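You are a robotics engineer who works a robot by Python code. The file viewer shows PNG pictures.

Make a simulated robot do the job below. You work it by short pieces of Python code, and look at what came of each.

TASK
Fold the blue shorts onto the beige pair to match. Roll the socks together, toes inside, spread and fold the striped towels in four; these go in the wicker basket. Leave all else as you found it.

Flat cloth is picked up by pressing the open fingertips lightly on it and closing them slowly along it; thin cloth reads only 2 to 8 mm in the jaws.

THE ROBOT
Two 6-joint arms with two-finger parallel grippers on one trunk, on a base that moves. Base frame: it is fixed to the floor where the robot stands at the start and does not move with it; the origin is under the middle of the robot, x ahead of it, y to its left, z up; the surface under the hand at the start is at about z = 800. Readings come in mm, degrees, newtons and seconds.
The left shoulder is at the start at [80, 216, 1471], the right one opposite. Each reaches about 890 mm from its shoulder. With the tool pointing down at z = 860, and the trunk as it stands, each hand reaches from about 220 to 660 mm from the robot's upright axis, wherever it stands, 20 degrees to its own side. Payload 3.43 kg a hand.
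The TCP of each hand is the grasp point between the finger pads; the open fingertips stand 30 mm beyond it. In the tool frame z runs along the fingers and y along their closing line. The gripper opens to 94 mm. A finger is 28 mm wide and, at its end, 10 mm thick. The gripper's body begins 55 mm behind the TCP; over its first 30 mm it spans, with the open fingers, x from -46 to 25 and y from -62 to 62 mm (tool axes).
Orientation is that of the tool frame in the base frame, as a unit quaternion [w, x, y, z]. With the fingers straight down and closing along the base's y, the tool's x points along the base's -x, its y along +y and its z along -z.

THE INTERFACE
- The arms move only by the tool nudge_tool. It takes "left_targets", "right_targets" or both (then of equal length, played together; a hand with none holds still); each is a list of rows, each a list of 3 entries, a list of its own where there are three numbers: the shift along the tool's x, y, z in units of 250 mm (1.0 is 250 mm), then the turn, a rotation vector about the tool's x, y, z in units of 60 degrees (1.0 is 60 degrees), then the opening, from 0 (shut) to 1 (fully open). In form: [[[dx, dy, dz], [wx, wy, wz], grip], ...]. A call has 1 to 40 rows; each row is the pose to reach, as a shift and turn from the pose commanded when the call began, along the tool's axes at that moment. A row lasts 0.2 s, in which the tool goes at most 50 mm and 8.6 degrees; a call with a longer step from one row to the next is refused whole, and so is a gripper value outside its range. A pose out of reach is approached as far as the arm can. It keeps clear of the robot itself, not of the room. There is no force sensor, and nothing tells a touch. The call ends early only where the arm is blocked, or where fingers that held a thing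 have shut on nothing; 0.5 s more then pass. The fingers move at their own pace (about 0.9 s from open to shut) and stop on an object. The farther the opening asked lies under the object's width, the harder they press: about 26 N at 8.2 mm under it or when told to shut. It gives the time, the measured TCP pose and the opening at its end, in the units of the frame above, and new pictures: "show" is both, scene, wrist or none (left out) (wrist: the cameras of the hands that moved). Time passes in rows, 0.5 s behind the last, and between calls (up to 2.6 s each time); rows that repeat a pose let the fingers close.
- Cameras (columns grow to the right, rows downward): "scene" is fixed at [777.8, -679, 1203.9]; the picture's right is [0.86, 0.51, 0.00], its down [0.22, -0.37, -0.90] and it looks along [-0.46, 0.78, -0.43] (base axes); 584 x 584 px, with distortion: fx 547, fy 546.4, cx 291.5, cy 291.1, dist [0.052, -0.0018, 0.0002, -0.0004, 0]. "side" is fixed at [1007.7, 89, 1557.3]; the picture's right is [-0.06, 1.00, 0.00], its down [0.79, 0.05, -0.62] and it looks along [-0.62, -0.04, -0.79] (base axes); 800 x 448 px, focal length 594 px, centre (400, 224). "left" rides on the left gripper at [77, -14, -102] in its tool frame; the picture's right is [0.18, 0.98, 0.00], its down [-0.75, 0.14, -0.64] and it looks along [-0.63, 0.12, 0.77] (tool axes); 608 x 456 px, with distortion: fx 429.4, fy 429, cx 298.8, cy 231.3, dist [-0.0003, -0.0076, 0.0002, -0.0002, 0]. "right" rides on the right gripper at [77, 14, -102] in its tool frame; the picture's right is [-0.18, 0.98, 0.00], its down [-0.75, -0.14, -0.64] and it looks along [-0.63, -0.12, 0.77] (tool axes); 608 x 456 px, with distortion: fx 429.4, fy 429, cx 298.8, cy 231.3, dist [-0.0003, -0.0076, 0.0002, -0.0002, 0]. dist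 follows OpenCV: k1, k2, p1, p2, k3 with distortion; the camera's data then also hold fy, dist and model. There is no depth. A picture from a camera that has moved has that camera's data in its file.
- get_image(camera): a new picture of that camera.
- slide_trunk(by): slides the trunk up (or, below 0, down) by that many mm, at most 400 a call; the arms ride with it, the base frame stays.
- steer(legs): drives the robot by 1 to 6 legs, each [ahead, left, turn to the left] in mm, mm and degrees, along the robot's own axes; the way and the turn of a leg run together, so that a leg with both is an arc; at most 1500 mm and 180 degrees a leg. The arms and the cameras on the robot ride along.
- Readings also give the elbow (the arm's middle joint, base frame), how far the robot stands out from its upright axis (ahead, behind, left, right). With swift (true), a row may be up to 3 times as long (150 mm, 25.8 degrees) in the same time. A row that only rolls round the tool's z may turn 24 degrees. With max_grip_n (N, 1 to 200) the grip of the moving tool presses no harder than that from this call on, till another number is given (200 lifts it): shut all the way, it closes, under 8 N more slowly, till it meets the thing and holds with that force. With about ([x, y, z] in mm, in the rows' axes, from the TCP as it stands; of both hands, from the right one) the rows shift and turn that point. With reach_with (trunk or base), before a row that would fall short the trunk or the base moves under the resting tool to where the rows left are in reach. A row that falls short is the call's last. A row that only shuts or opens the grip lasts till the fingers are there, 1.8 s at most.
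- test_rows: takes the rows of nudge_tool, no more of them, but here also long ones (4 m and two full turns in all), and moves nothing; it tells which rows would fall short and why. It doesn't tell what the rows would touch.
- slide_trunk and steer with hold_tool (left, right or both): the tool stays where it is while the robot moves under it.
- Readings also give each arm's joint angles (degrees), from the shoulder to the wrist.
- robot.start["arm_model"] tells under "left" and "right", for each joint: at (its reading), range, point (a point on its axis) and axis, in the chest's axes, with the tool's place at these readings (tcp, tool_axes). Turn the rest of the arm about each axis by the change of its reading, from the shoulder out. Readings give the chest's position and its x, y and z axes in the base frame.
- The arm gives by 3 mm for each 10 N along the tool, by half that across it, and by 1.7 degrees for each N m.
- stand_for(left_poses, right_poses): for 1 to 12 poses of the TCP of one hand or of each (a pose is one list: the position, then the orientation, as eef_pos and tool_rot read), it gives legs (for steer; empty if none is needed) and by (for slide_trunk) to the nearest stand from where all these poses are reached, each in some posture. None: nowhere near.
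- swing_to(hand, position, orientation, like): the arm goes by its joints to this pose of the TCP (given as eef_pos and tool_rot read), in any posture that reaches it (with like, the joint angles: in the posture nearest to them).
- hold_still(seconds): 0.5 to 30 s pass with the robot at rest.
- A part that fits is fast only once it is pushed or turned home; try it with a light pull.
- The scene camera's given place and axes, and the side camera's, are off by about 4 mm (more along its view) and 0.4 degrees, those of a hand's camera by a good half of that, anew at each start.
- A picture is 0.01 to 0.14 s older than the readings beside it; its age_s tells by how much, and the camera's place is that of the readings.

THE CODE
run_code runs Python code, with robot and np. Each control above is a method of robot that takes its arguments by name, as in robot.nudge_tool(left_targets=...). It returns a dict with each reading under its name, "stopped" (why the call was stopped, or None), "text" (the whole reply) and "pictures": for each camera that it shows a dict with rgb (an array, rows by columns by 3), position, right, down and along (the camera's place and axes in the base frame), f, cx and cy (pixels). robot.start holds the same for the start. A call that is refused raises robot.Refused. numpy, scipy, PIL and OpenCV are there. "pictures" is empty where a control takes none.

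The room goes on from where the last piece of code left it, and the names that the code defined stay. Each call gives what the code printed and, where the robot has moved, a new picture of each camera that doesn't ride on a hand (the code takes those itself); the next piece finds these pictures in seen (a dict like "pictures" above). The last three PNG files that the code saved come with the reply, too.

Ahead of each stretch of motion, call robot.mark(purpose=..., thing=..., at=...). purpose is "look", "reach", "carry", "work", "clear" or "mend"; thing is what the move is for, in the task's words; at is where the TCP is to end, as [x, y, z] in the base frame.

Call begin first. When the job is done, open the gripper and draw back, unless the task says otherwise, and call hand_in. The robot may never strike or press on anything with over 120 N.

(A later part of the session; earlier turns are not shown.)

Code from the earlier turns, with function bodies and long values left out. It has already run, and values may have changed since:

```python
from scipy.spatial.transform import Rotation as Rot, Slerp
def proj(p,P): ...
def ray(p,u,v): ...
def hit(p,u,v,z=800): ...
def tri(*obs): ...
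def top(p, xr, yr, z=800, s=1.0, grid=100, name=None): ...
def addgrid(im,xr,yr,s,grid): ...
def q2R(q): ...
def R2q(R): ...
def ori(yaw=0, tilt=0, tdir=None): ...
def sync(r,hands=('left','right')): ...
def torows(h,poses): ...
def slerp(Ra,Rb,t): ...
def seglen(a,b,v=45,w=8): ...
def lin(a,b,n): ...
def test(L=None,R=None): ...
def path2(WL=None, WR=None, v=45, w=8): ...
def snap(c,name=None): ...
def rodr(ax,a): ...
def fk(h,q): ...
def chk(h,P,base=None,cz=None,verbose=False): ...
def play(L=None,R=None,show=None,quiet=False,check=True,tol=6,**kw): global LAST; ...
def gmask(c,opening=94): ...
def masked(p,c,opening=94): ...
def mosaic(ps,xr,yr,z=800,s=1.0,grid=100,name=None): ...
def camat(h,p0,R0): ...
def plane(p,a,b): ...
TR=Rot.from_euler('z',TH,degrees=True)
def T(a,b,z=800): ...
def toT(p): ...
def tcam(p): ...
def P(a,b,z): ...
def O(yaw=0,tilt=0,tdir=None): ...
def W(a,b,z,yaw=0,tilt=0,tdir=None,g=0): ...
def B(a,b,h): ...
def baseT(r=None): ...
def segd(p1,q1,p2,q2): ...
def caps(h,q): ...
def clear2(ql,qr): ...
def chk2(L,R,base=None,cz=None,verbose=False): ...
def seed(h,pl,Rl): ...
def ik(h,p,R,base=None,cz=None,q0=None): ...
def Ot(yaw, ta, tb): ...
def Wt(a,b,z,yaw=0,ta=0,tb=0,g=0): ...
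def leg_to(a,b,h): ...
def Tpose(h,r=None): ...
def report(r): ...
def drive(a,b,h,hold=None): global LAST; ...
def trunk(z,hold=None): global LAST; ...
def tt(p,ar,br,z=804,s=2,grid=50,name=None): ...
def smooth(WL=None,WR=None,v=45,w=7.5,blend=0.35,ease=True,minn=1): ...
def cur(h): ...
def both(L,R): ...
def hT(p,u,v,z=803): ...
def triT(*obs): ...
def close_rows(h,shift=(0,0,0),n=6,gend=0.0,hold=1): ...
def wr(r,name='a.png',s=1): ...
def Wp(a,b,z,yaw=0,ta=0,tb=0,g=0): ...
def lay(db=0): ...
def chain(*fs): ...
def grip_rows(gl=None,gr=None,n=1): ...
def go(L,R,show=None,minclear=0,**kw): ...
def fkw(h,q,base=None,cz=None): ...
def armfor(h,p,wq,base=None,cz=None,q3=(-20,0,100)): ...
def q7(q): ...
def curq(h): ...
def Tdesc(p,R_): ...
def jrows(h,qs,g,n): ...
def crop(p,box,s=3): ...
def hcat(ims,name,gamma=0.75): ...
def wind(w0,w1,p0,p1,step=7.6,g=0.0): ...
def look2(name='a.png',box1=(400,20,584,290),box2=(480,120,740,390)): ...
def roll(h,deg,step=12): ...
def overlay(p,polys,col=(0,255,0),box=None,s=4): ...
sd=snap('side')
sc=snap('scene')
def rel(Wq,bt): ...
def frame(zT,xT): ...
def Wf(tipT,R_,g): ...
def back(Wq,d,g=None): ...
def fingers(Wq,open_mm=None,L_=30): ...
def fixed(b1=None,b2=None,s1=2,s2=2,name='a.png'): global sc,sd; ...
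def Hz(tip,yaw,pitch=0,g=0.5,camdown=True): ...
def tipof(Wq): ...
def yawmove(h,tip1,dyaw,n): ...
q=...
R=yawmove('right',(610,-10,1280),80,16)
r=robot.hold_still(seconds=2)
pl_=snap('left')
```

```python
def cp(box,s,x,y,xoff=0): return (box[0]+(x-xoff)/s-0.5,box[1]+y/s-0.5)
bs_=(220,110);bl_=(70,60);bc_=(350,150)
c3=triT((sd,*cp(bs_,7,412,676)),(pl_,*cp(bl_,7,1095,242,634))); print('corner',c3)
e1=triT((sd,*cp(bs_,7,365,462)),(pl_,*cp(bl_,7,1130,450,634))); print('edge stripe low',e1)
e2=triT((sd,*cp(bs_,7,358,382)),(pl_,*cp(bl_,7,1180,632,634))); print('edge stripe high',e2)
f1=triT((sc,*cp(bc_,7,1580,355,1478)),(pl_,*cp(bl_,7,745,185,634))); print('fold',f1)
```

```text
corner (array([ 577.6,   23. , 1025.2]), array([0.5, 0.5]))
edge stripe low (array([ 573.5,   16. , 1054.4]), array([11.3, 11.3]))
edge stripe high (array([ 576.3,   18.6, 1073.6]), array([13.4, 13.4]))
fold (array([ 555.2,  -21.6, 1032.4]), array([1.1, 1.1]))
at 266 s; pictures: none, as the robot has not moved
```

```python
n1,d1=plane(tcam(sd),cp(bs_,7,412,676),cp(bs_,7,370,520)); n2,d2=plane(tcam(pl_),cp(bl_,7,1098,242,634),cp(bl_,7,1200,620,634))
print([np.linalg.solve(np.array([n1,n2,[0,0,1]]),[d1,d2,z]) for z in(1025,1045,1065)])
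G=Hz([572,0,1046],-98,-3,36/94)
print(ik('left',G[0],G[1])[:3],ik('left',*back(G,55)[:2])[:3])
robot.mark(purpose='reach',thing='striped towels',at=G[0].tolist())
L,_=smooth([back(G,55)],None,v=35)
r=go(L,None,minclear=15,show='wrist'); pl_=r['pictures']['left']; sd=snap('side')
hcat([overlay(pl_,fingers(G),box=(150,0,450,260),s=3.5),overlay(sd,fingers(G),box=(220,130,370,280),s=6)],'a.png',1)
```

```text
[array([ 577.4,   22.6, 1025. ]), array([ 582.2,   25.4, 1045. ]), array([ 587. ,   28.2, 1065. ])]
(array([  -1. ,   16.7,   74.4,   87.2, -106.2,  -89.7]), np.float64(0.005767410203324344), np.float64(8.767833465202116)) (array([   5.4,   19.9,   70.2,   86.8, -112.5,  -91.1]), np.float64(0.005252575144780298), np.float64(2.46653096377932))
7 rows {'err': 0.0, 'marg': 2.5, 'arm': 211.0, 'trunk': 80.4, 'elbz': 1069.8} every row is in reach
left T[ 584.4   85.3 1050.4] z-axis [-0.14, -0.99, -0.05] y-axis [0.99, -0.14, -0.0] grip 37.2 err [ 0.6  1.3 -0. ] j [5, 20, 70, 87, -113, -91]
right T[ 605.9  -35.1 1293.3] z-axis [0.15, 0.87, -0.47] y-axis [-0.18, 0.5, 0.85] grip 3.8 err [ 0.5  1.  -0.8] j [2, 26, 130, 63, -109, 50]
t 268.3 baseT [107.2 -58.4   9.2] chest z 1425.1 stopped None
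at 268 s; pictures: scene, side, a.png
```

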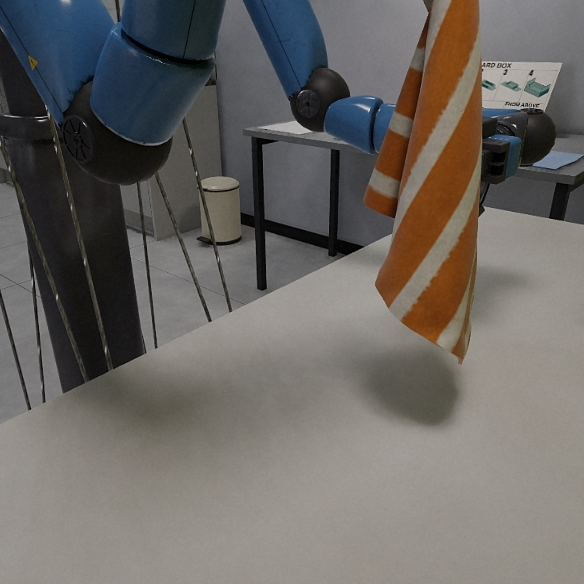

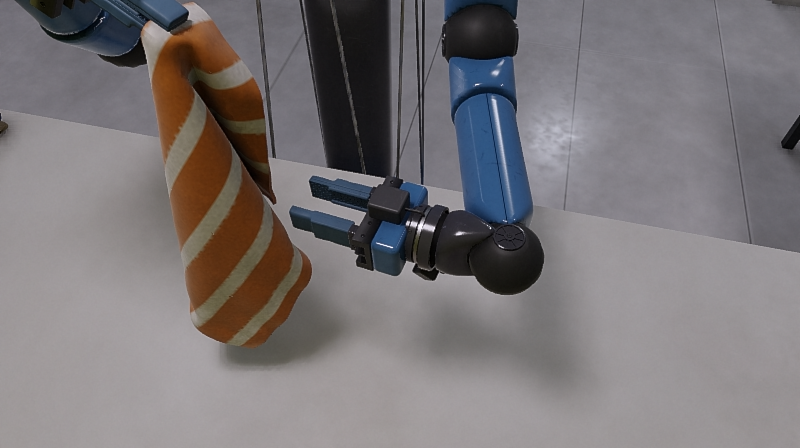

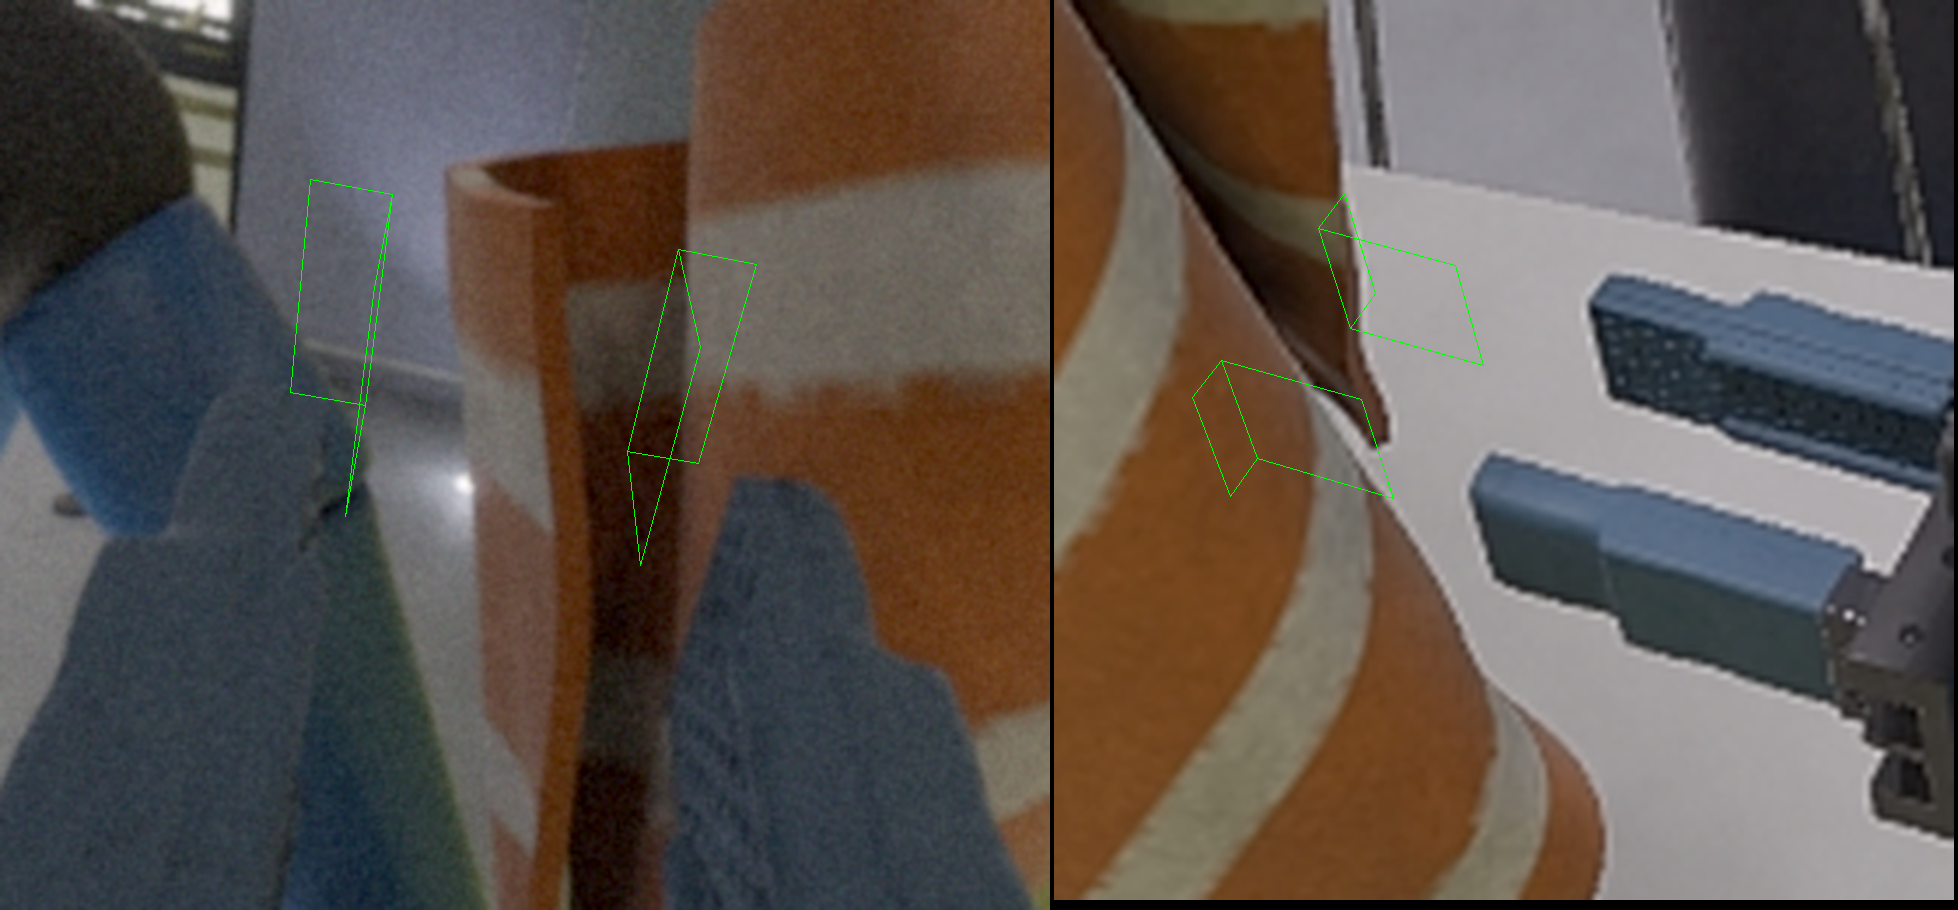

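```python
G=Hz([571.5,0,1046],-98,-3,28/94)
L,_=path2([G],None,v=19); L+=[(G[0],G[1],0.0)]
r=go(L,None,minclear=15,show='wrist'); pl_=r['pictures']['left']; sd=snap('side')
hcat([crop(pl_,(150,0,450,260),3),crop(sd,(220,130,370,280),5)],'a.png',0.8)
```

```text
4 rows {'err': 0.0, 'marg': 4.5, 'arm': 192.4, 'trunk': 80.2, 'elbz': 1088.6} every row is in reach
left T[ 576.5   30.8 1047.4] z-axis [-0.14, -0.99, -0.05] y-axis [0.99, -0.14, -0.0] grip 3.0 err [ 0.8  1.1 -0.2] j [-1, 17, 74, 87, -106, -90]
right T[ 605.9  -35.1 1293.3] z-axis [0.15, 0.87, -0.47] y-axis [-0.18, 0.5, 0.85] grip 3.8 err [ 0.5  1.  -0.8] j [2, 26, 130, 63, -109, 50]
t 270.4 baseT [107.2 -58.4   9.2] chest z 1425.1 stopped None
at 271 s; pictures: scene, side, a.png
```

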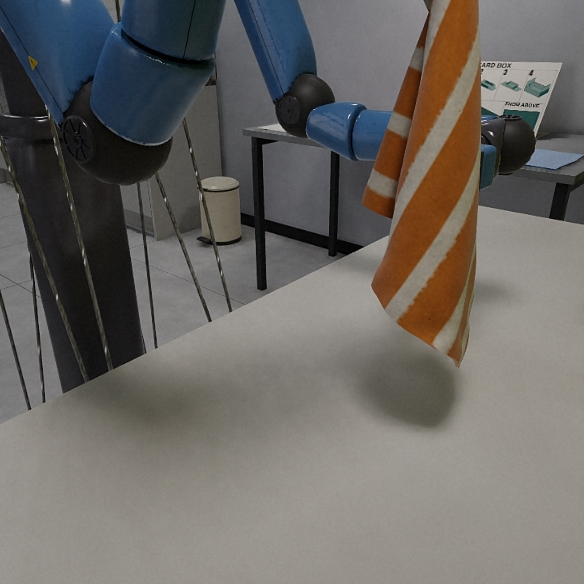

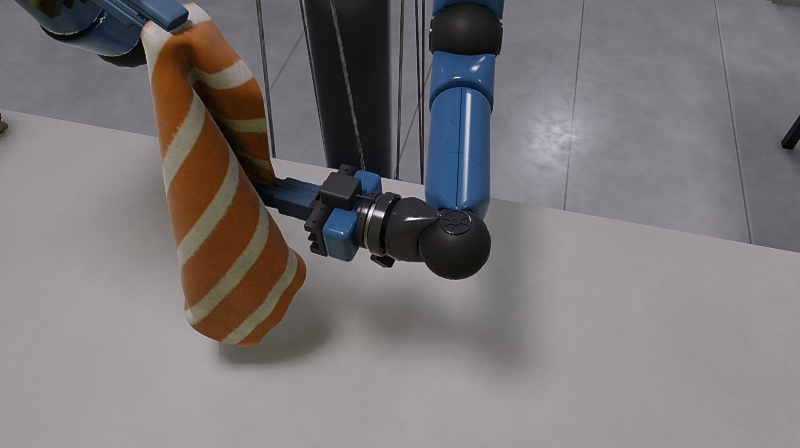

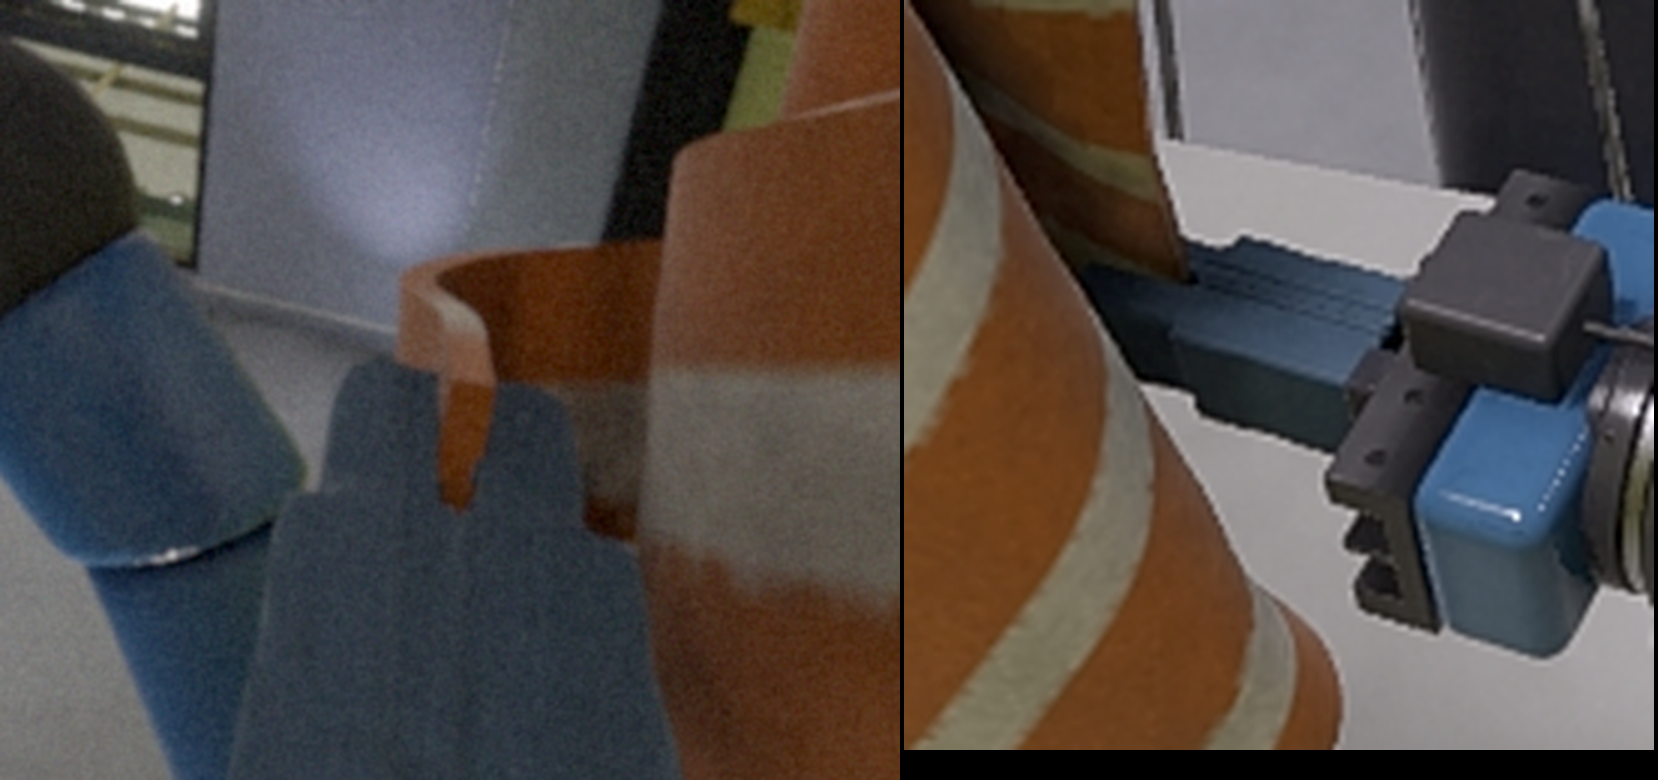

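```python
def HO(h,theta,phi,along=False,camout=True):
    """edge held along b. phi: lean inward in the towel's plane; theta: swing about b, fingers toward +a"""
    s=1 if h=='right' else -1
    z=[0,s*np.sin(np.radians(phi)),-np.cos(np.radians(phi))]
    x=[0,-s*np.cos(np.radians(phi)),-np.sin(np.radians(phi))]      # outward
    if along or not camout: x=[-v for v in x]
    return Rot.from_rotvec(TR.apply([0,-1,0])*np.radians(theta))*frame(z,x)
def LW(a,z,th,b=125,phi=15): return Wf([a,b,z],HO('left',th,phi),0)
def RW(a,z,th,b=-125,phi=48): return Wf([a,b,z],HO('right',th,phi,True),0)
print(Tdesc(*RW(660,1180,0)[:2]),Tdesc(*LW(660,1180,0)[:2]))
seqL=[LW(680,1190,42),LW(690,1130,40),LW(540,980,38),LW(385,822,36),LW(440,915,15),LW(560,950,0),LW(660,890,-15),LW(695,822,-25)]
seqR=[RW(690,1175,42),RW(700,1115,40),RW(553,968,38),RW(400,822,32),RW(450,905,15),RW(560,935,0),RW(650,878,-15),RW(680,824,-25)]
for cz in(1425,1390,1360):
    print(cz); chk2(seqL,seqR,None,cz,verbose=True)
```

```text
(array([ 660. , -147.3, 1200.1]), [0.0, 0.67, 0.74], [0.0, 0.74, -0.67]) (array([ 660. ,  132.8, 1209. ]), [-0.0, 0.97, -0.26], [-0.0, -0.26, -0.97])
1425
[  -6.4   23.6  124.8   17.6 -106.2  -87.2] 0.0 [ 15.6  14.2 123.3  52.6 -97.   91.3] 0.0 221 81
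[ -6.5  18.8 118.9  16.9 -97.9 -89.8] 0.0 [ 15.4  10.7 115.9  51.8 -91.5  84.3] 0.1 221 79
[ -4.9 -14.7 128.4  18.1 -77.3 -97.6] 0.1 [ 19.1 -18.5 119.1  54.6 -79.9  63. ] 0.1 221 29
[   1.4  -38.6  114.5   29.5  -46.7 -120.3] 0.0 [ 32.4 -34.9 103.3  57.9 -76.1  33.1] 0.0 219 -23
[ -4.5 -19.  127.1  16.2 -94.2 -93.4] 0.0 [ 21.5 -26.  117.9  49.7 -90.6  72.2] 0.2 221 11
[  -6.6   11.   104.    16.5 -114.7  -85.6] 0.0 [  16.1   -2.1  104.2   49.3 -103.2   94.6] 0.0 221 71
[  -7.3   38.    49.1   14.8 -102.2  -88.7] 0.0 [  14.2   20.1   64.3   47.4 -100.    93.7] 0.1 221 85
[ -7.5  57.1   2.   13.1 -82.8 -92.7] 67.9 [ 13.6  35.1  29.6  45.4 -91.   87.1] 14.2 226 88
1390
[  -6.4   28.4  125.7   18.2 -111.7  -85.3] 0.0 [  15.6   18.3  125.4   53.4 -100.8   96.4] 0.0 221 82
[  -6.5   22.8  120.7   17.2 -103.5  -88. ] 0.0 [ 15.4  13.8 119.   52.1 -95.3  89.1] 0.1 221 81
[ -4.9 -12.5 133.3  17.7 -84.  -95.4] 0.1 [ 19.1 -17.7 124.9  53.9 -83.7  68.3] 0.1 221 31
[   1.4  -40.4  121.7   27.3  -51.5 -116.9] 0.0 [ 32.4 -37.3 111.1  56.9 -79.   37.7] 0.1 212 -23
[  -4.5  -17.4  132.4   16.5 -100.9  -91.5] 0.0 [ 21.5 -26.1 124.3  49.9 -94.7  77. ] 0.2 221 11
[  -6.5   13.   108.1   17.5 -115.   -83.6] 28.1 [  16.1   -1.3  109.7   50.6 -107.2   99.6] 0.0 220 71
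[  -7.3   37.1   57.    15.4 -108.9  -86.8] 0.0 [  14.2   19.1   72.1   48.5 -104.6   98.9] 0.0 221 85
[ -7.5  57.1   7.   13.5 -87.9 -91.6] 53.6 [ 13.7  37.5  29.3  46.1 -94.3  88.6] 0.1 224 88
1360
[  -6.4   32.9  125.9   18.9 -115.   -83.6] 5.7 [  15.6   22.2  126.8   54.3 -103.9  100.7] 0.0 221 84
[  -6.5   26.6  121.9   17.7 -108.2  -86.5] 0.0 [ 15.4  16.9 121.1  52.6 -98.6  93.3] 0.0 221 82
[ -4.9 -10.  137.   17.6 -90.1 -93.5] 0.1 [ 19.1 -16.5 129.5  53.5 -87.1  73. ] 0.1 221 34
[   1.4  -41.5  127.6   25.7  -55.7 -114.3] 0.0 [ 32.4 -39.  117.4  56.3 -81.6  41.7] 0.1 207 -22
[  -4.5  -15.3  136.6   16.9 -106.8  -89.6] 0.0 [ 21.5 -25.7 129.5  50.4 -98.2  81.3] 0.2 221 12
[  -6.4   15.3  111.3   18.6 -115.   -81.7] 54.6 [  16.1   -0.1  113.9   52.  -110.6  104. ] 0.0 221 73
[  -7.3   37.1   62.3   15.9 -114.1  -85.2] 0.0 [  14.2   18.9   77.9   49.8 -108.2  103.2] 0.0 221 85
[ -7.5  61.6   2.   13.6 -88.  -91.8] 38.5 [  13.7   32.7   44.1   47.1 -101.1   95.9] 0.1 223 88
at 271 s; pictures: none, as the robot has not moved
```

```python
print(baseT())
fixed((0,0,584,584),(0,0,800,448),1.3,1.3)
```

```text
[107.2 -58.4   9.2]
at 273 s; pictures: a.png
```

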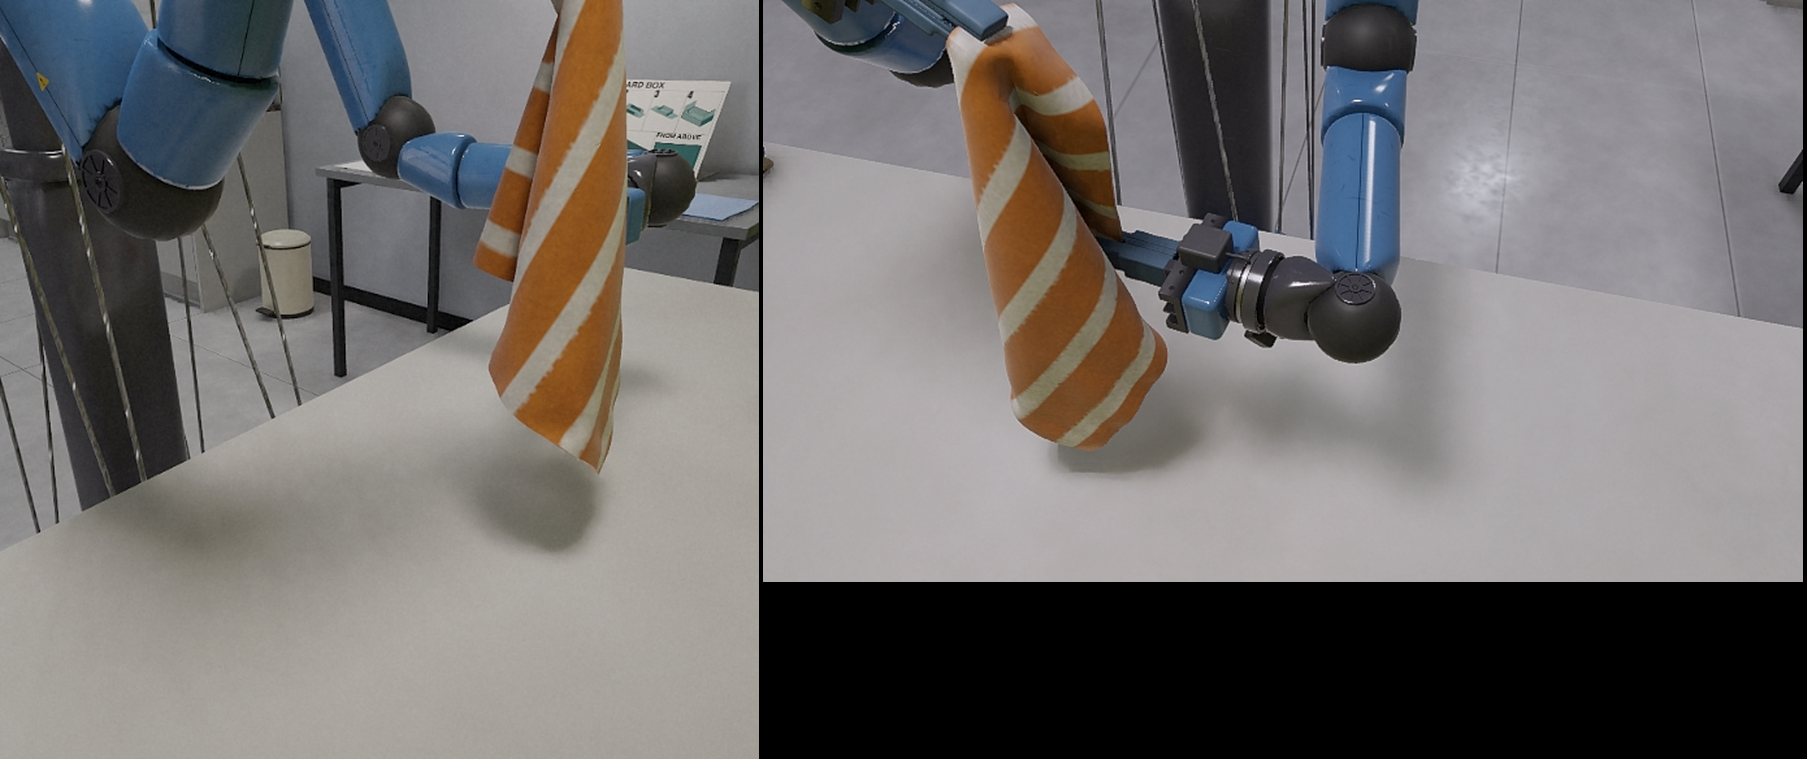

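```python
WF=list(baseT())   # work frame (a,b,heading)
def wT(x,y,z,wf=None):
    wf=wf or WF; c,s=np.cos(np.radians(wf[2])),np.sin(np.radians(wf[2]))
    return np.array([wf[0]+c*x-s*y,wf[1]+s*x+c*y,z])
def Tw(pT,wf=None):
    wf=wf or WF; c,s=np.cos(np.radians(wf[2])),np.sin(np.radians(wf[2])); d=np.array(pT[:2],float)-wf[:2]
    return np.r_[c*d[0]+s*d[1],-s*d[0]+c*d[1],pT[2:]]
def HW(h,x,y,z,th,phi,along=False,g=0,camout=True,wf=None):
    wf=wf or WF
    return Wf(wT(x,y,z,wf),Rot.from_euler('z',wf[2],degrees=True)*HO(h,th,phi,along,camout),g)
LX=lambda x,z,th,y=125,phi=15,g=0:HW('left',x,y,z,th,phi,False,g)
RX=lambda x,z,th,y=-125,phi=48,g=0:HW('right',x,y,z,th,phi,True,g)
for cz in (1425,1390,1350):
    print('cz',cz)
    for (x,z,th) in [(280,822,10),(280,822,20),(310,822,10),(310,822,20),(340,822,20),(340,822,30),(470,950,5),(470,930,15),(600,822,0),(600,822,-10),(630,822,0),(630,822,-10),(660,822,0),(620,1190,42),(650,1190,42)]:
        ql,e1,m1,_=ik('left',*LX(x,z,th)[:2],cz=cz); qr,e2,m2,_=ik('right',*RX(x,z,th)[:2],cz=cz)
        print((x,z,th),np.round(ql),round(e1),round(m1),np.round(qr),round(e2),round(m2),np.round(clear2(ql,qr)))
```

```text
cz 1425
(280, 822, 10) [-10. -31. 118.  13. -76. -83.] 0 29 [ 26. -24. 102.  46. -95.  57.] 0 20 [220.   7.]
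(280, 822, 20) [-14. -36. 119.  11. -61. -83.] 0 28 [ 30. -27. 102.  49. -91.  45.] 0 24 [220.  -8.]
(310, 822, 10) [ -9. -26. 116.  14. -78. -84.] 0 31 [ 22. -19.  99.  47. -93.  60.] 0 22 [220.  22.]
(310, 822, 20) [-11. -32. 117.  12. -64. -85.] 0 30 [ 25. -23. 100.  50. -88.  49.] 0 27 [220.   9.]
(340, 822, 20) [ -9. -27. 115.  13. -66. -86.] 0 32 [ 22. -19.  97.  51. -87.  52.] 0 28 [220.  25.]
(340, 822, 30) [-11. -32. 114.  12. -51. -87.] 0 33 [ 25. -21.  97.  55. -82.  40.] 0 33 [220.  14.]
(470, 950, 5) [  -5.    5.  111.   15. -110.  -80.] 0 5 [  13.    5.   99.   50. -105.   88.] 0 10 [220.  73.]
(470, 930, 15) [ -5.  -2. 114.  14. -96. -83.] 0 19 [ 14.   1. 100.  50. -97.  78.] 0 18 [220.  69.]
(600, 822, 0) [ -3.  30.  53.  15. -82. -89.] 0 33 [  9.  41.  18.  49. -76.  61.] 6 16 [220.  84.]
(600, 822, -10) [ -3.  42.  29.  16. -81. -89.] 0 27 [  9.  38.  27.  44. -85.  74.] 29 25 [222.  88.]
(630, 822, 0) [ -3.  38.  38.  15. -76. -91.] 0 36 [  9.  39.  27.  47. -79.  67.] 29 25 [222.  87.]
(630, 822, -10) [ -3.  56.   2.  16. -68. -93.] 21 0 [  8.  40.  27.  44. -85.  76.] 50 25 [225.  88.]
(660, 822, 0) [ -3.  49.  18.  16. -66. -93.] 9 16 [  8.  40.  27.  45. -79.  69.] 50 25 [226.  88.]
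(620, 1190, 42) [  -4.   25.  122.   12. -104.  -84.] 0 11 [ 11.  25. 109.  55. -97.  87.] 0 18 [220.  82.]
(650, 1190, 42) [  -4.   28.  116.   12. -101.  -84.] 0 14 [ 10.  29. 102.  55. -95.  84.] 0 20 [220.  83.]
cz 1390
(280, 822, 10) [-10. -31. 125.  13. -82. -81.] 0 22 [ 26. -25. 109.  47. -99.  61.] 0 16 [220.   4.]
(280, 822, 20) [-14. -37. 126.  11. -66. -81.] 0 21 [ 30. -28. 110.  50. -94.  49.] 0 21 [220. -11.]
(310, 822, 10) [ -9. -26. 122.  13. -84. -82.] 0 25 [ 23. -21. 106.  47. -97.  64.] 0 18 [220.  19.]
(310, 822, 20) [-11. -32. 124.  12. -69. -84.] 0 23 [ 25. -24. 107.  50. -92.  53.] 0 23 [220.   6.]
(340, 822, 20) [ -9. -27. 121.  12. -72. -85.] 0 26 [ 22. -20. 105.  51. -90.  56.] 0 25 [220.  21.]
(340, 822, 30) [-11. -33. 121.  11. -56. -86.] 0 26 [ 25. -23. 105.  55. -86.  45.] 0 29 [220.  10.]
(470, 950, 5) [  -5.    8.  115.   16. -115.  -78.] 3 0 [  13.    6.  104.   51. -109.   93.] 0 6 [220.  74.]
(470, 930, 15) [  -5.   -0.  119.   14. -102.  -82.] 0 13 [  14.    1.  105.   51. -101.   82.] 0 14 [220.  70.]
(600, 822, 0) [ -3.  28.  61.  15. -89. -87.] 0 26 [  9.  35.  37.  47. -85.  70.] 0 30 [220.  84.]
(600, 822, -10) [ -3.  38.  44.  16. -91. -87.] 0 24 [  9.  44.  19.  46. -84.  72.] 7 17 [220.  87.]
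(630, 822, 0) [ -3.  35.  50.  15. -84. -88.] 0 31 [  9.  45.  19.  48. -78.  65.] 8 17 [220.  86.]
(630, 822, -10) [ -3.  52.  17.  16. -78. -90.] 0 15 [  8.  42.  27.  44. -87.  77.] 31 25 [222.  88.]
(660, 822, 0) [ -3.  44.  32.  15. -77. -91.] 0 30 [  8.  42.  27.  46. -81.  70.] 31 25 [222.  88.]
(620, 1190, 42) [  -4.   30.  123.   13. -109.  -82.] 0 6 [  11.   29.  110.   56. -100.   91.] 0 15 [220.  84.]
(650, 1190, 42) [  -4.   32.  117.   13. -106.  -83.] 0 9 [ 10.  32. 104.  55. -98.  89.] 0 17 [220.  85.]
cz 1350
(280, 822, 10) [-10. -31. 132.  13. -89. -80.] 0 15 [  26.  -26.  117.   48. -103.   66.] 0 12 [220.   2.]
(280, 822, 20) [-14. -38. 133.  10. -73. -80.] 0 14 [ 30. -30. 118.  50. -99.  54.] 0 16 [220. -13.]
(310, 822, 10) [ -9. -26. 129.  13. -91. -81.] 0 18 [  23.  -22.  114.   48. -102.   70.] 0 13 [220.  17.]
(310, 822, 20) [-11. -33. 131.  11. -76. -82.] 0 16 [ 25. -25. 115.  51. -96.  59.] 0 19 [220.   4.]
(340, 822, 20) [ -9. -27. 128.  12. -79. -83.] 0 19 [ 22. -21. 113.  51. -95.  62.] 0 20 [220.  19.]
(340, 822, 30) [-11. -34. 129.  10. -63. -85.] 0 18 [ 25. -24. 113.  55. -89.  50.] 0 26 [220.   7.]
(470, 950, 5) [  -5.   11.  119.   17. -115.  -76.] 39 0 [  13.    8.  109.   53. -113.   99.] 0 2 [216.  76.]
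(470, 930, 15) [  -5.    3.  124.   14. -110.  -80.] 0 5 [  14.    3.  111.   52. -105.   88.] 0 10 [220.  71.]
(600, 822, 0) [ -3.  28.  69.  15. -96. -85.] 0 19 [  9.  31.  52.  47. -92.  78.] 0 23 [220.  83.]
(600, 822, -10) [  -3.   36.   55.   16. -100.  -84.] 0 15 [  9.  39.  37.  46. -93.  81.] 0 22 [220.  87.]
(630, 822, 0) [ -3.  34.  59.  15. -92. -86.] 0 23 [  9.  39.  37.  47. -87.  74.] 0 28 [220.  86.]
(630, 822, -10) [ -3.  44.  40.  16. -93. -86.] 0 22 [  8.  49.  19.  46. -87.  75.] 9 17 [220.  88.]
(660, 822, 0) [ -3.  41.  46.  15. -87. -88.] 0 28 [  8.  48.  20.  48. -81.  68.] 10 18 [220.  88.]
(620, 1190, 42) [  -4.   35.  123.   13. -115.  -81.] 2 0 [  11.   33.  112.   57. -104.   96.] 0 11 [220.  86.]
(650, 1190, 42) [  -4.   38.  117.   13. -112.  -82.] 0 3 [  10.   37.  105.   56. -101.   93.] 0 14 [220.  87.]
at 273 s; pictures: none, as the robot has not moved
```

```python
def tcl(h,q): return [round(segd(a[0],a[1],np.array([0,0,-100.]),np.array([0,0,-700.]))-a[2]-105) for a in caps(h,q)]
for cz in (1390,):
    for (x,z,th) in [(280,830,0),(300,830,0),(300,830,10),(320,830,10)]:
        for ph in (0,15,30):
            ql,e1,m1,_=ik('left',*LX(x,z,th,phi=ph)[:2],cz=cz); print('L',(x,z,th),ph,tcl('left',ql),round(e1),round(m1))
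        for ph in (35,48,60):
            qr,e2,m2,_=ik('right',*RX(x,z,th,phi=ph)[:2],cz=cz); print('R',(x,z,th),ph,tcl('right',qr),round(e2),round(m2))
```

```text
L (280, 830, 0) 0 [70, 73, 152, 128, 182, 209] 0 14
L (280, 830, 0) 15 [62, 69, 163, 141, 183, 232] 0 19
L (280, 830, 0) 30 [41, 47, 175, 155, 184, 249] 0 17
R (280, 830, 0) 35 [32, 38, 179, 168, 184, 194] 0 16
R (280, 830, 0) 48 [17, 23, 189, 180, 185, 211] 0 10
R (280, 830, 0) 60 [17, 23, 198, 189, 185, 229] 0 5
L (300, 830, 0) 0 [69, 74, 170, 146, 200, 225] 0 13
L (300, 830, 0) 15 [61, 69, 181, 158, 201, 247] 0 17
L (300, 830, 0) 30 [43, 49, 192, 172, 202, 263] 0 17
R (300, 830, 0) 35 [36, 42, 196, 184, 202, 213] 0 15
R (300, 830, 0) 48 [26, 32, 206, 195, 203, 229] 0 11
R (300, 830, 0) 60 [29, 35, 214, 204, 203, 246] 0 7
L (300, 830, 10) 0 [72, 72, 133, 128, 184, 206] 0 23
L (300, 830, 10) 15 [63, 69, 165, 142, 196, 232] 0 22
L (300, 830, 10) 30 [39, 46, 179, 158, 201, 253] 0 27
R (300, 830, 10) 35 [29, 35, 184, 172, 201, 186] 0 24
R (300, 830, 10) 48 [13, 19, 196, 187, 202, 205] 0 16
R (300, 830, 10) 60 [17, 23, 207, 198, 203, 225] 0 10
L (320, 830, 10) 0 [70, 73, 151, 147, 203, 222] 0 24
L (320, 830, 10) 15 [62, 69, 182, 159, 214, 247] 0 24
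L (320, 830, 10) 30 [42, 48, 197, 174, 219, 268] 0 26
R (320, 830, 10) 35 [33, 39, 201, 188, 219, 204] 0 24
R (320, 830, 10) 48 [23, 29, 213, 202, 220, 222] 0 17
R (320, 830, 10) 60 [29, 35, 223, 213, 221, 241] 0 11
at 273 s; pictures: none, as the robot has not moved
```

```python
for cz in (1425,1390):
  for y0,phR in ((-40,42),(-70,42),(-100,45)):
    print('cz',cz,'y0',y0,'phR',phR)
    for (x,z,th) in [(280,825,10),(280,825,20),(300,825,20),(440,940,10),(590,822,0),(590,822,-15),(620,822,-10),(600,1190,42)]:
        ql,e1,m1,_=ik('left',*LX(x,z,th,y=y0+125)[:2],cz=cz); qr,e2,m2,_=ik('right',*RX(x,z,th,y=y0-125,phi=phR)[:2],cz=cz)
        print('  ',(x,z,th),'L',round(e1),round(m1),min(tcl('left',ql)),' R',round(e2),round(m2),min(tcl('right',qr)))
```

```text
cz 1425 y0 -40 phR 42
   (280, 825, 10) L 0 29 72  R 0 17 -3
   (280, 825, 20) L 0 28 73  R 0 21 -23
   (300, 825, 20) L 0 30 75  R 0 23 -8
   (440, 940, 10) L 0 13 68  R 0 9 72
   (590, 822, 0) L 0 34 82  R 0 29 88
   (590, 822, -15) L 6 16 88  R 29 25 88
   (620, 822, -10) L 17 7 88  R 38 25 88
   (600, 1190, 42) L 0 10 79  R 0 13 88
cz 1425 y0 -70 phR 42
   (280, 825, 10) L 0 30 71  R 0 12 -3
   (280, 825, 20) L 0 30 62  R 0 16 -23
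   (300, 825, 20) L 0 31 68  R 0 17 -8
   (440, 940, 10) L 0 14 68  R 0 6 74
   (590, 822, 0) L 0 35 81  R 0 23 88
   (590, 822, -15) L 11 5 88  R 34 24 88
   (620, 822, -10) L 20 0 88  R 43 25 88
   (600, 1190, 42) L 0 11 76  R 0 11 88
cz 1425 y0 -100 phR 45
   (280, 825, 10) L 0 32 64  R 0 6 13
   (280, 825, 20) L 0 31 51  R 0 9 -4
   (300, 825, 20) L 0 33 59  R 0 11 9
   (440, 940, 10) L 0 15 67  R 0 3 78
   (590, 822, 0) L 0 37 80  R 10 24 88
   (590, 822, -15) L 15 1 88  R 45 21 88
   (620, 822, -10) L 21 27 84  R 54 24 88
   (600, 1190, 42) L 0 12 73  R 0 10 88
cz 1390 y0 -40 phR 42
   (280, 825, 10) L 0 22 72  R 0 12 -6
   (280, 825, 20) L 0 21 71  R 0 17 -27
   (300, 825, 20) L 0 23 73  R 0 19 -12
   (440, 940, 10) L 0 7 69  R 0 5 73
   (590, 822, 0) L 0 27 81  R 0 26 88
   (590, 822, -15) L 0 25 87  R 9 17 88
   (620, 822, -10) L 0 26 88  R 20 25 88
   (600, 1190, 42) L 0 4 81  R 0 10 88
cz 1390 y0 -70 phR 42
   (280, 825, 10) L 0 24 69  R 0 7 -7
   (280, 825, 20) L 0 23 62  R 0 11 -29
   (300, 825, 20) L 0 24 66  R 0 13 -13
   (440, 940, 10) L 0 8 68  R 0 2 75
   (590, 822, 0) L 0 28 80  R 0 25 88
   (590, 822, -15) L 0 27 86  R 13 22 88
   (620, 822, -10) L 0 20 88  R 25 25 88
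   (600, 1190, 42) L 0 5 78  R 0 8 88
cz 1390 y0 -100 phR 45
   (280, 825, 10) L 0 26 62  R 0 1 7
   (280, 825, 20) L 0 25 50  R 0 4 -11
   (300, 825, 20) L 0 26 58  R 0 6 3
   (440, 940, 10) L 0 9 67  R 7 0 79
   (590, 822, 0) L 0 30 79  R 0 26 88
   (590, 822, -15) L 0 23 85  R 26 19 88
   (620, 822, -10) L 2 10 88  R 36 22 88
   (600, 1190, 42) L 0 6 75  R 0 7 88
at 273 s; pictures: none, as the robot has not moved
```

```python
for cz in (1425,1390):
  for y0,phR in ((0,35),(0,55),(40,35),(40,48),(80,35),(80,48)):
    out=[]
    for (x,z,th) in [(280,825,0),(280,825,10),(300,825,10),(440,940,10),(590,822,0),(590,822,-10),(620,822,-10),(600,1190,42)]:
        ql,e1,m1,_=ik('left',*LX(x,z,th,y=y0+125)[:2],cz=cz); qr,e2,m2,_=ik('right',*RX(x,z,th,y=y0-125,phi=phR)[:2],cz=cz)
        out.append(f"{round(e1)}/{round(e2)} m{round(min(m1,m2))} t{min(tcl('left',ql))}/{min(tcl('right',qr))}")
    print('cz',cz,'y0',y0,'phR',phR,' | '.join(out))
```

```text
cz 1425 y0 0 phR 35 0/0 m21 t62/32 | 0/0 m28 t64/25 | 0/0 m30 t63/29 | 0/0 m11 t68/69 | 0/0 m32 t83/88 | 0/0 m10 t87/88 | 10/25 m0 t88/88 | 0/0 m9 t81/85
cz 1425 y0 0 phR 55 0/0 m12 t62/21 | 0/0 m15 t64/8 | 0/0 m17 t63/20 | 0/0 m11 t68/72 | 0/15 m30 t83/88 | 0/34 m25 t87/88 | 10/54 m0 t88/88 | 0/0 m9 t81/87
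cz 1425 y0 40 phR 35 0/0 m23 t48/51 | 0/0 m28 t48/51 | 0/0 m30 t48/51 | 0/0 m10 t69/68 | 0/0 m31 t85/86 | 0/0 m16 t88/88 | 10/24 m17 t88/88 | 0/0 m8 t83/83
cz 1425 y0 40 phR 48 0/0 m23 t48/33 | 0/0 m28 t48/27 | 0/0 m29 t48/32 | 0/0 m10 t69/69 | 0/0 m24 t85/88 | 0/18 m25 t88/88 | 10/39 m17 t88/88 | 0/0 m8 t83/84
cz 1425 y0 80 phR 35 0/0 m20 t29/64 | 0/0 m28 t19/65 | 0/0 m30 t24/64 | 0/0 m8 t70/68 | 0/0 m30 t87/84 | 0/0 m13 t88/88 | 12/25 m19 t88/88 | 0/0 m7 t85/81
cz 1425 y0 80 phR 48 0/0 m20 t29/51 | 0/0 m28 t19/51 | 0/0 m30 t24/51 | 0/0 m8 t70/68 | 0/0 m26 t87/88 | 0/15 m29 t88/87 | 12/38 m19 t88/88 | 0/0 m7 t85/83
cz 1390 y0 0 phR 35 0/0 m16 t62/32 | 0/0 m21 t64/26 | 0/0 m23 t63/29 | 0/0 m5 t69/70 | 0/0 m25 t83/86 | 0/0 m22 t86/88 | 0/4 m6 t88/88 | 0/0 m3 t83/87
cz 1390 y0 0 phR 55 0/0 m8 t62/16 | 0/0 m11 t64/2 | 0/0 m13 t63/14 | 0/0 m5 t69/73 | 0/0 m25 t83/88 | 0/13 m21 t86/88 | 0/35 m25 t88/88 | 0/0 m3 t83/88
cz 1390 y0 40 phR 35 0/0 m17 t48/51 | 0/0 m21 t48/51 | 0/0 m23 t48/51 | 0/0 m3 t70/69 | 0/0 m24 t84/85 | 0/0 m21 t88/88 | 0/2 m10 t88/88 | 0/0 m3 t85/84
cz 1390 y0 40 phR 48 0/0 m17 t48/32 | 0/0 m21 t48/27 | 0/0 m23 t48/31 | 0/0 m3 t70/70 | 0/0 m24 t84/88 | 0/0 m21 t88/88 | 0/20 m25 t88/88 | 0/0 m3 t85/86
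cz 1390 y0 80 phR 35 0/0 m14 t29/64 | 0/0 m22 t19/65 | 0/0 m24 t24/64 | 0/0 m2 t71/69 | 0/0 m23 t86/83 | 0/0 m20 t88/86 | 0/3 m7 t88/88 | 0/0 m2 t88/82
cz 1390 y0 80 phR 48 0/0 m14 t29/51 | 0/0 m22 t19/51 | 0/0 m24 t24/51 | 0/0 m2 t71/69 | 0/0 m23 t86/86 | 0/0 m20 t88/88 | 0/19 m25 t88/88 | 0/0 m2 t88/84
at 273 s; pictures: none, as the robot has not moved
```

```python
Y0=40
l0=cur('left'); r0=cur('right')
Lend=LX(580,1190,44,y=Y0+125); Rend=RX(588,1178,44,y=Y0-125,phi=55)
def mid(a,b,tipT,u): return Wf(tipT,slerp(a[1],b[1],u),0)
Lm=mid(l0,Lend,wT(525,115,1125),0.5); Rm=mid(r0,Rend,wT(548,-65,1262),0.5)
L,R=smooth([Lm,Lend],[Rm,Rend],v=35,w=7)
print(len(L),chk2(L,R),[round(np.linalg.norm(np.array(tipof(a))-np.array(tipof(b)))) for a,b in zip(L,R)])
t=test(L,R)
```

```text
14 {'err': 0.2, 'marg': 4.8, 'arm': 180.8, 'trunk': 80.3, 'elbz': 1084.2} [231, 221, 215, 212, 213, 215, 218, 220, 222, 223, 228, 235, 245, 250]
every row is in reach
at 274 s; pictures: scene, side
```

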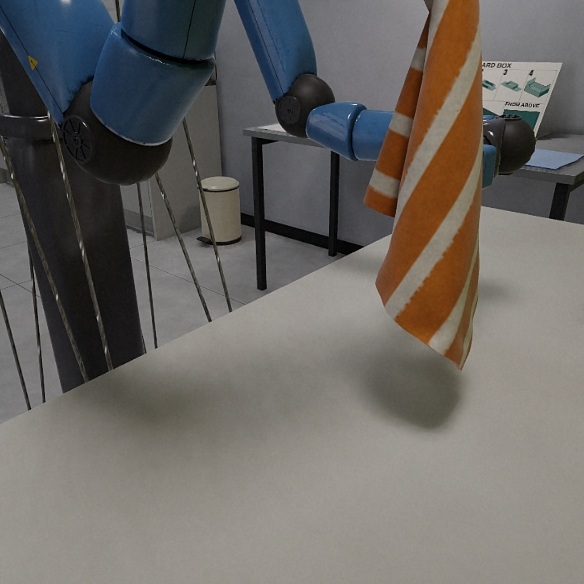

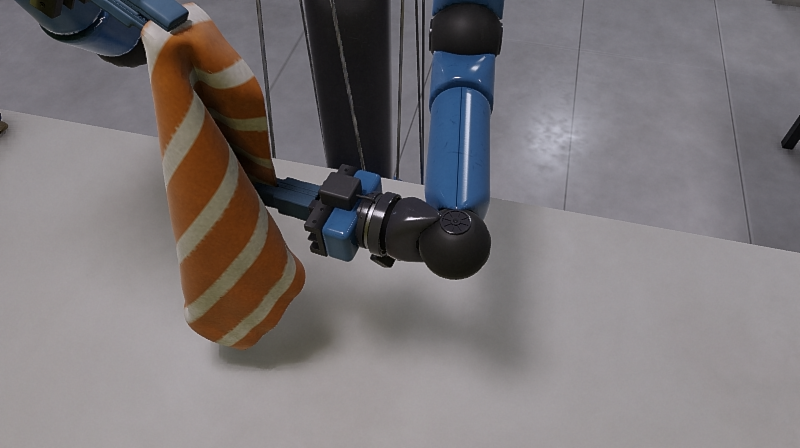

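```python
robot.mark(purpose='work',thing='orange striped towel (spread)',at=[float(v) for v in Lend[0]])
r=go(L,R,show='wrist')
wr(r,'b.png',1.3)
fixed((150,0,584,450),(0,0,700,448),1.6,1.6)
```

```text
14 rows {'err': 0.2, 'marg': 4.8, 'arm': 180.8, 'trunk': 80.3, 'elbz': 1084.2} every row is in reach
left T[ 633.1  203.1 1210.6] z-axis [0.7, -0.15, -0.7] y-axis [0.71, 0.12, 0.69] grip 3.0 err [ 0.8  1.5 -0.2] j [2, 20, 131, 17, -106, -86]
right T[ 694.1  -72.9 1189.5] z-axis [0.26, 0.87, -0.41] y-axis [0.71, 0.11, 0.69] grip 3.6 err [ 0.7  1.6 -0.9] j [8, 19, 111, 60, -93, 84]
t 277.7 baseT [107.2 -58.4   9.2] chest z 1425.1 stopped None
at 279 s; pictures: scene, side, b.png, a.png
```

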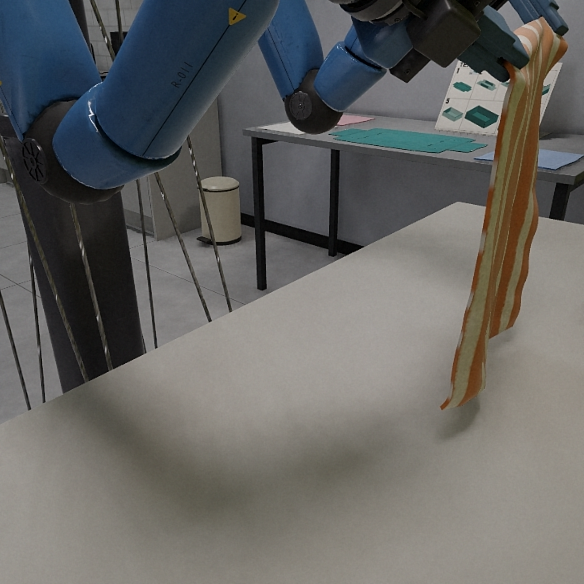

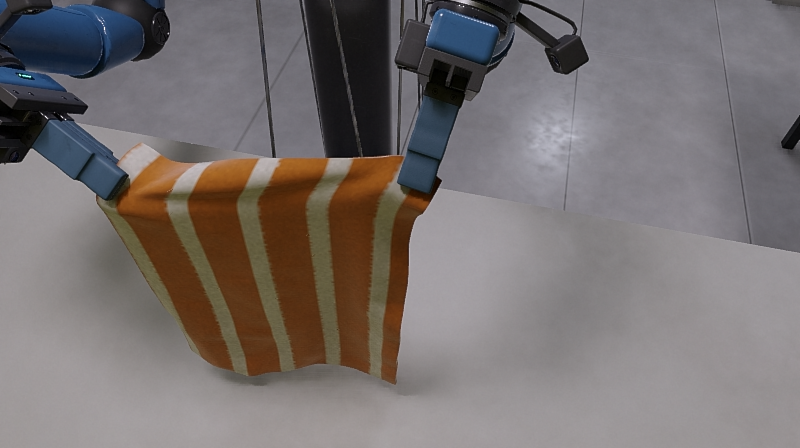

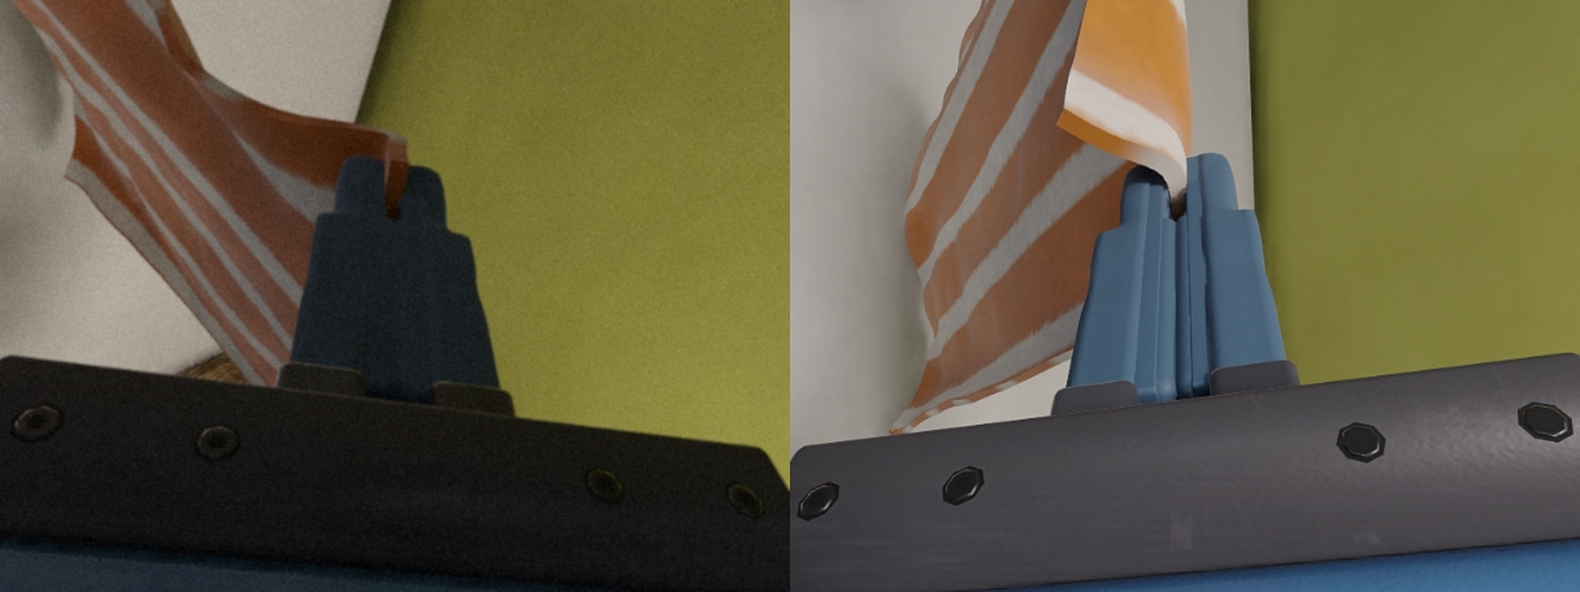

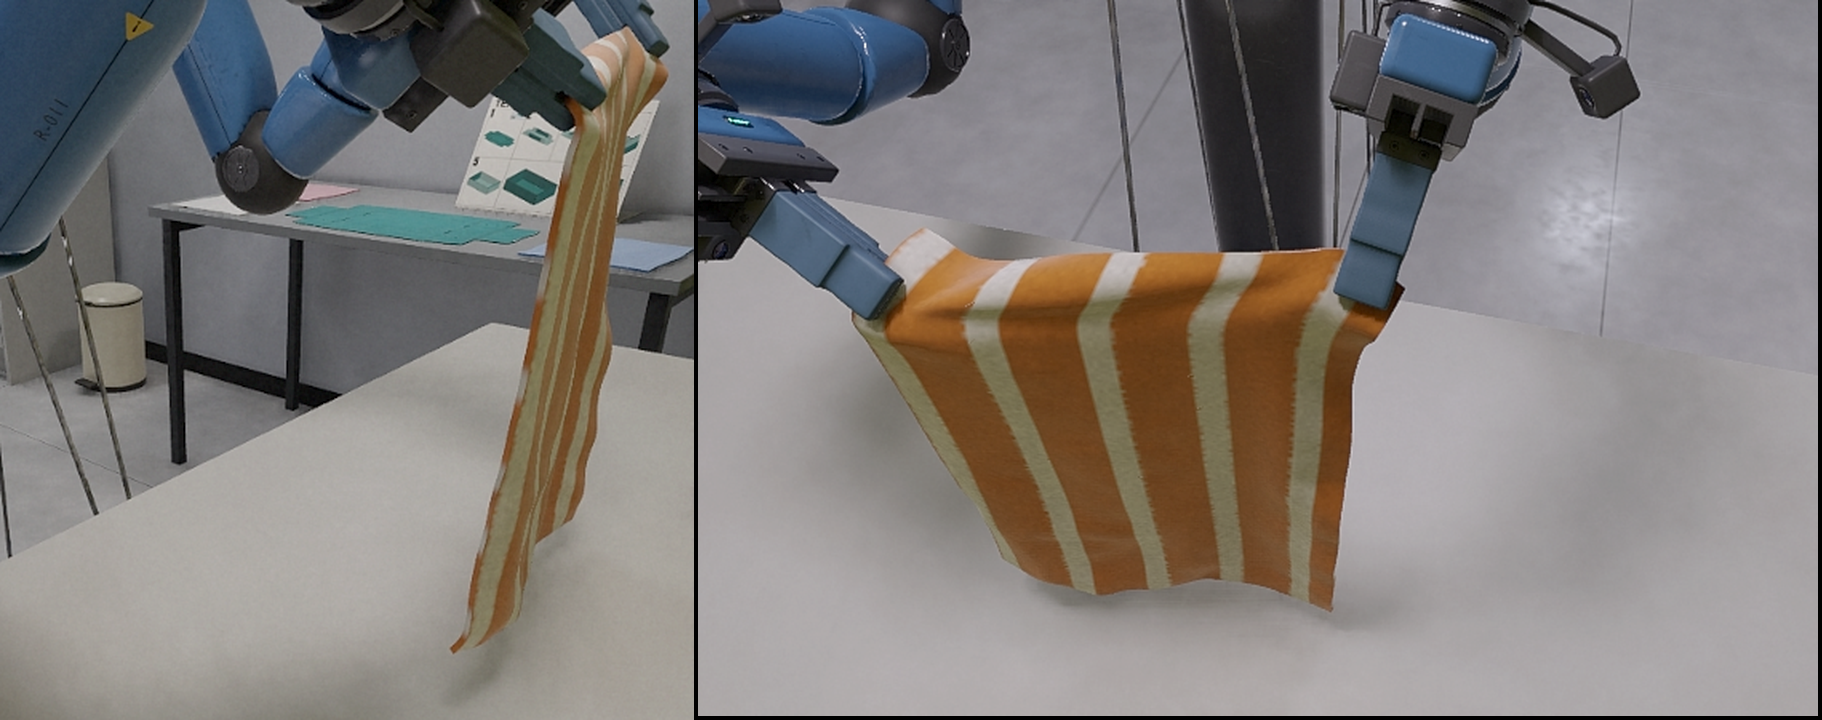

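```python
hcat([crop(sc,(420,280,540,440),5),crop(sd,(160,300,430,410),4)],'a.png',0.8)
for a_,b_ in (((441,406),(191,349)),((513,326),(397,384))):
    o=triT((sc,*a_),(sd,*b_)); print(o)
```

```text
(array([701.7, -79.3, 852.1]), array([0.7, 0.7]))
(array([676.5, 188.8, 826.2]), array([1.6, 1.6]))
at 279 s; pictures: a.png
```

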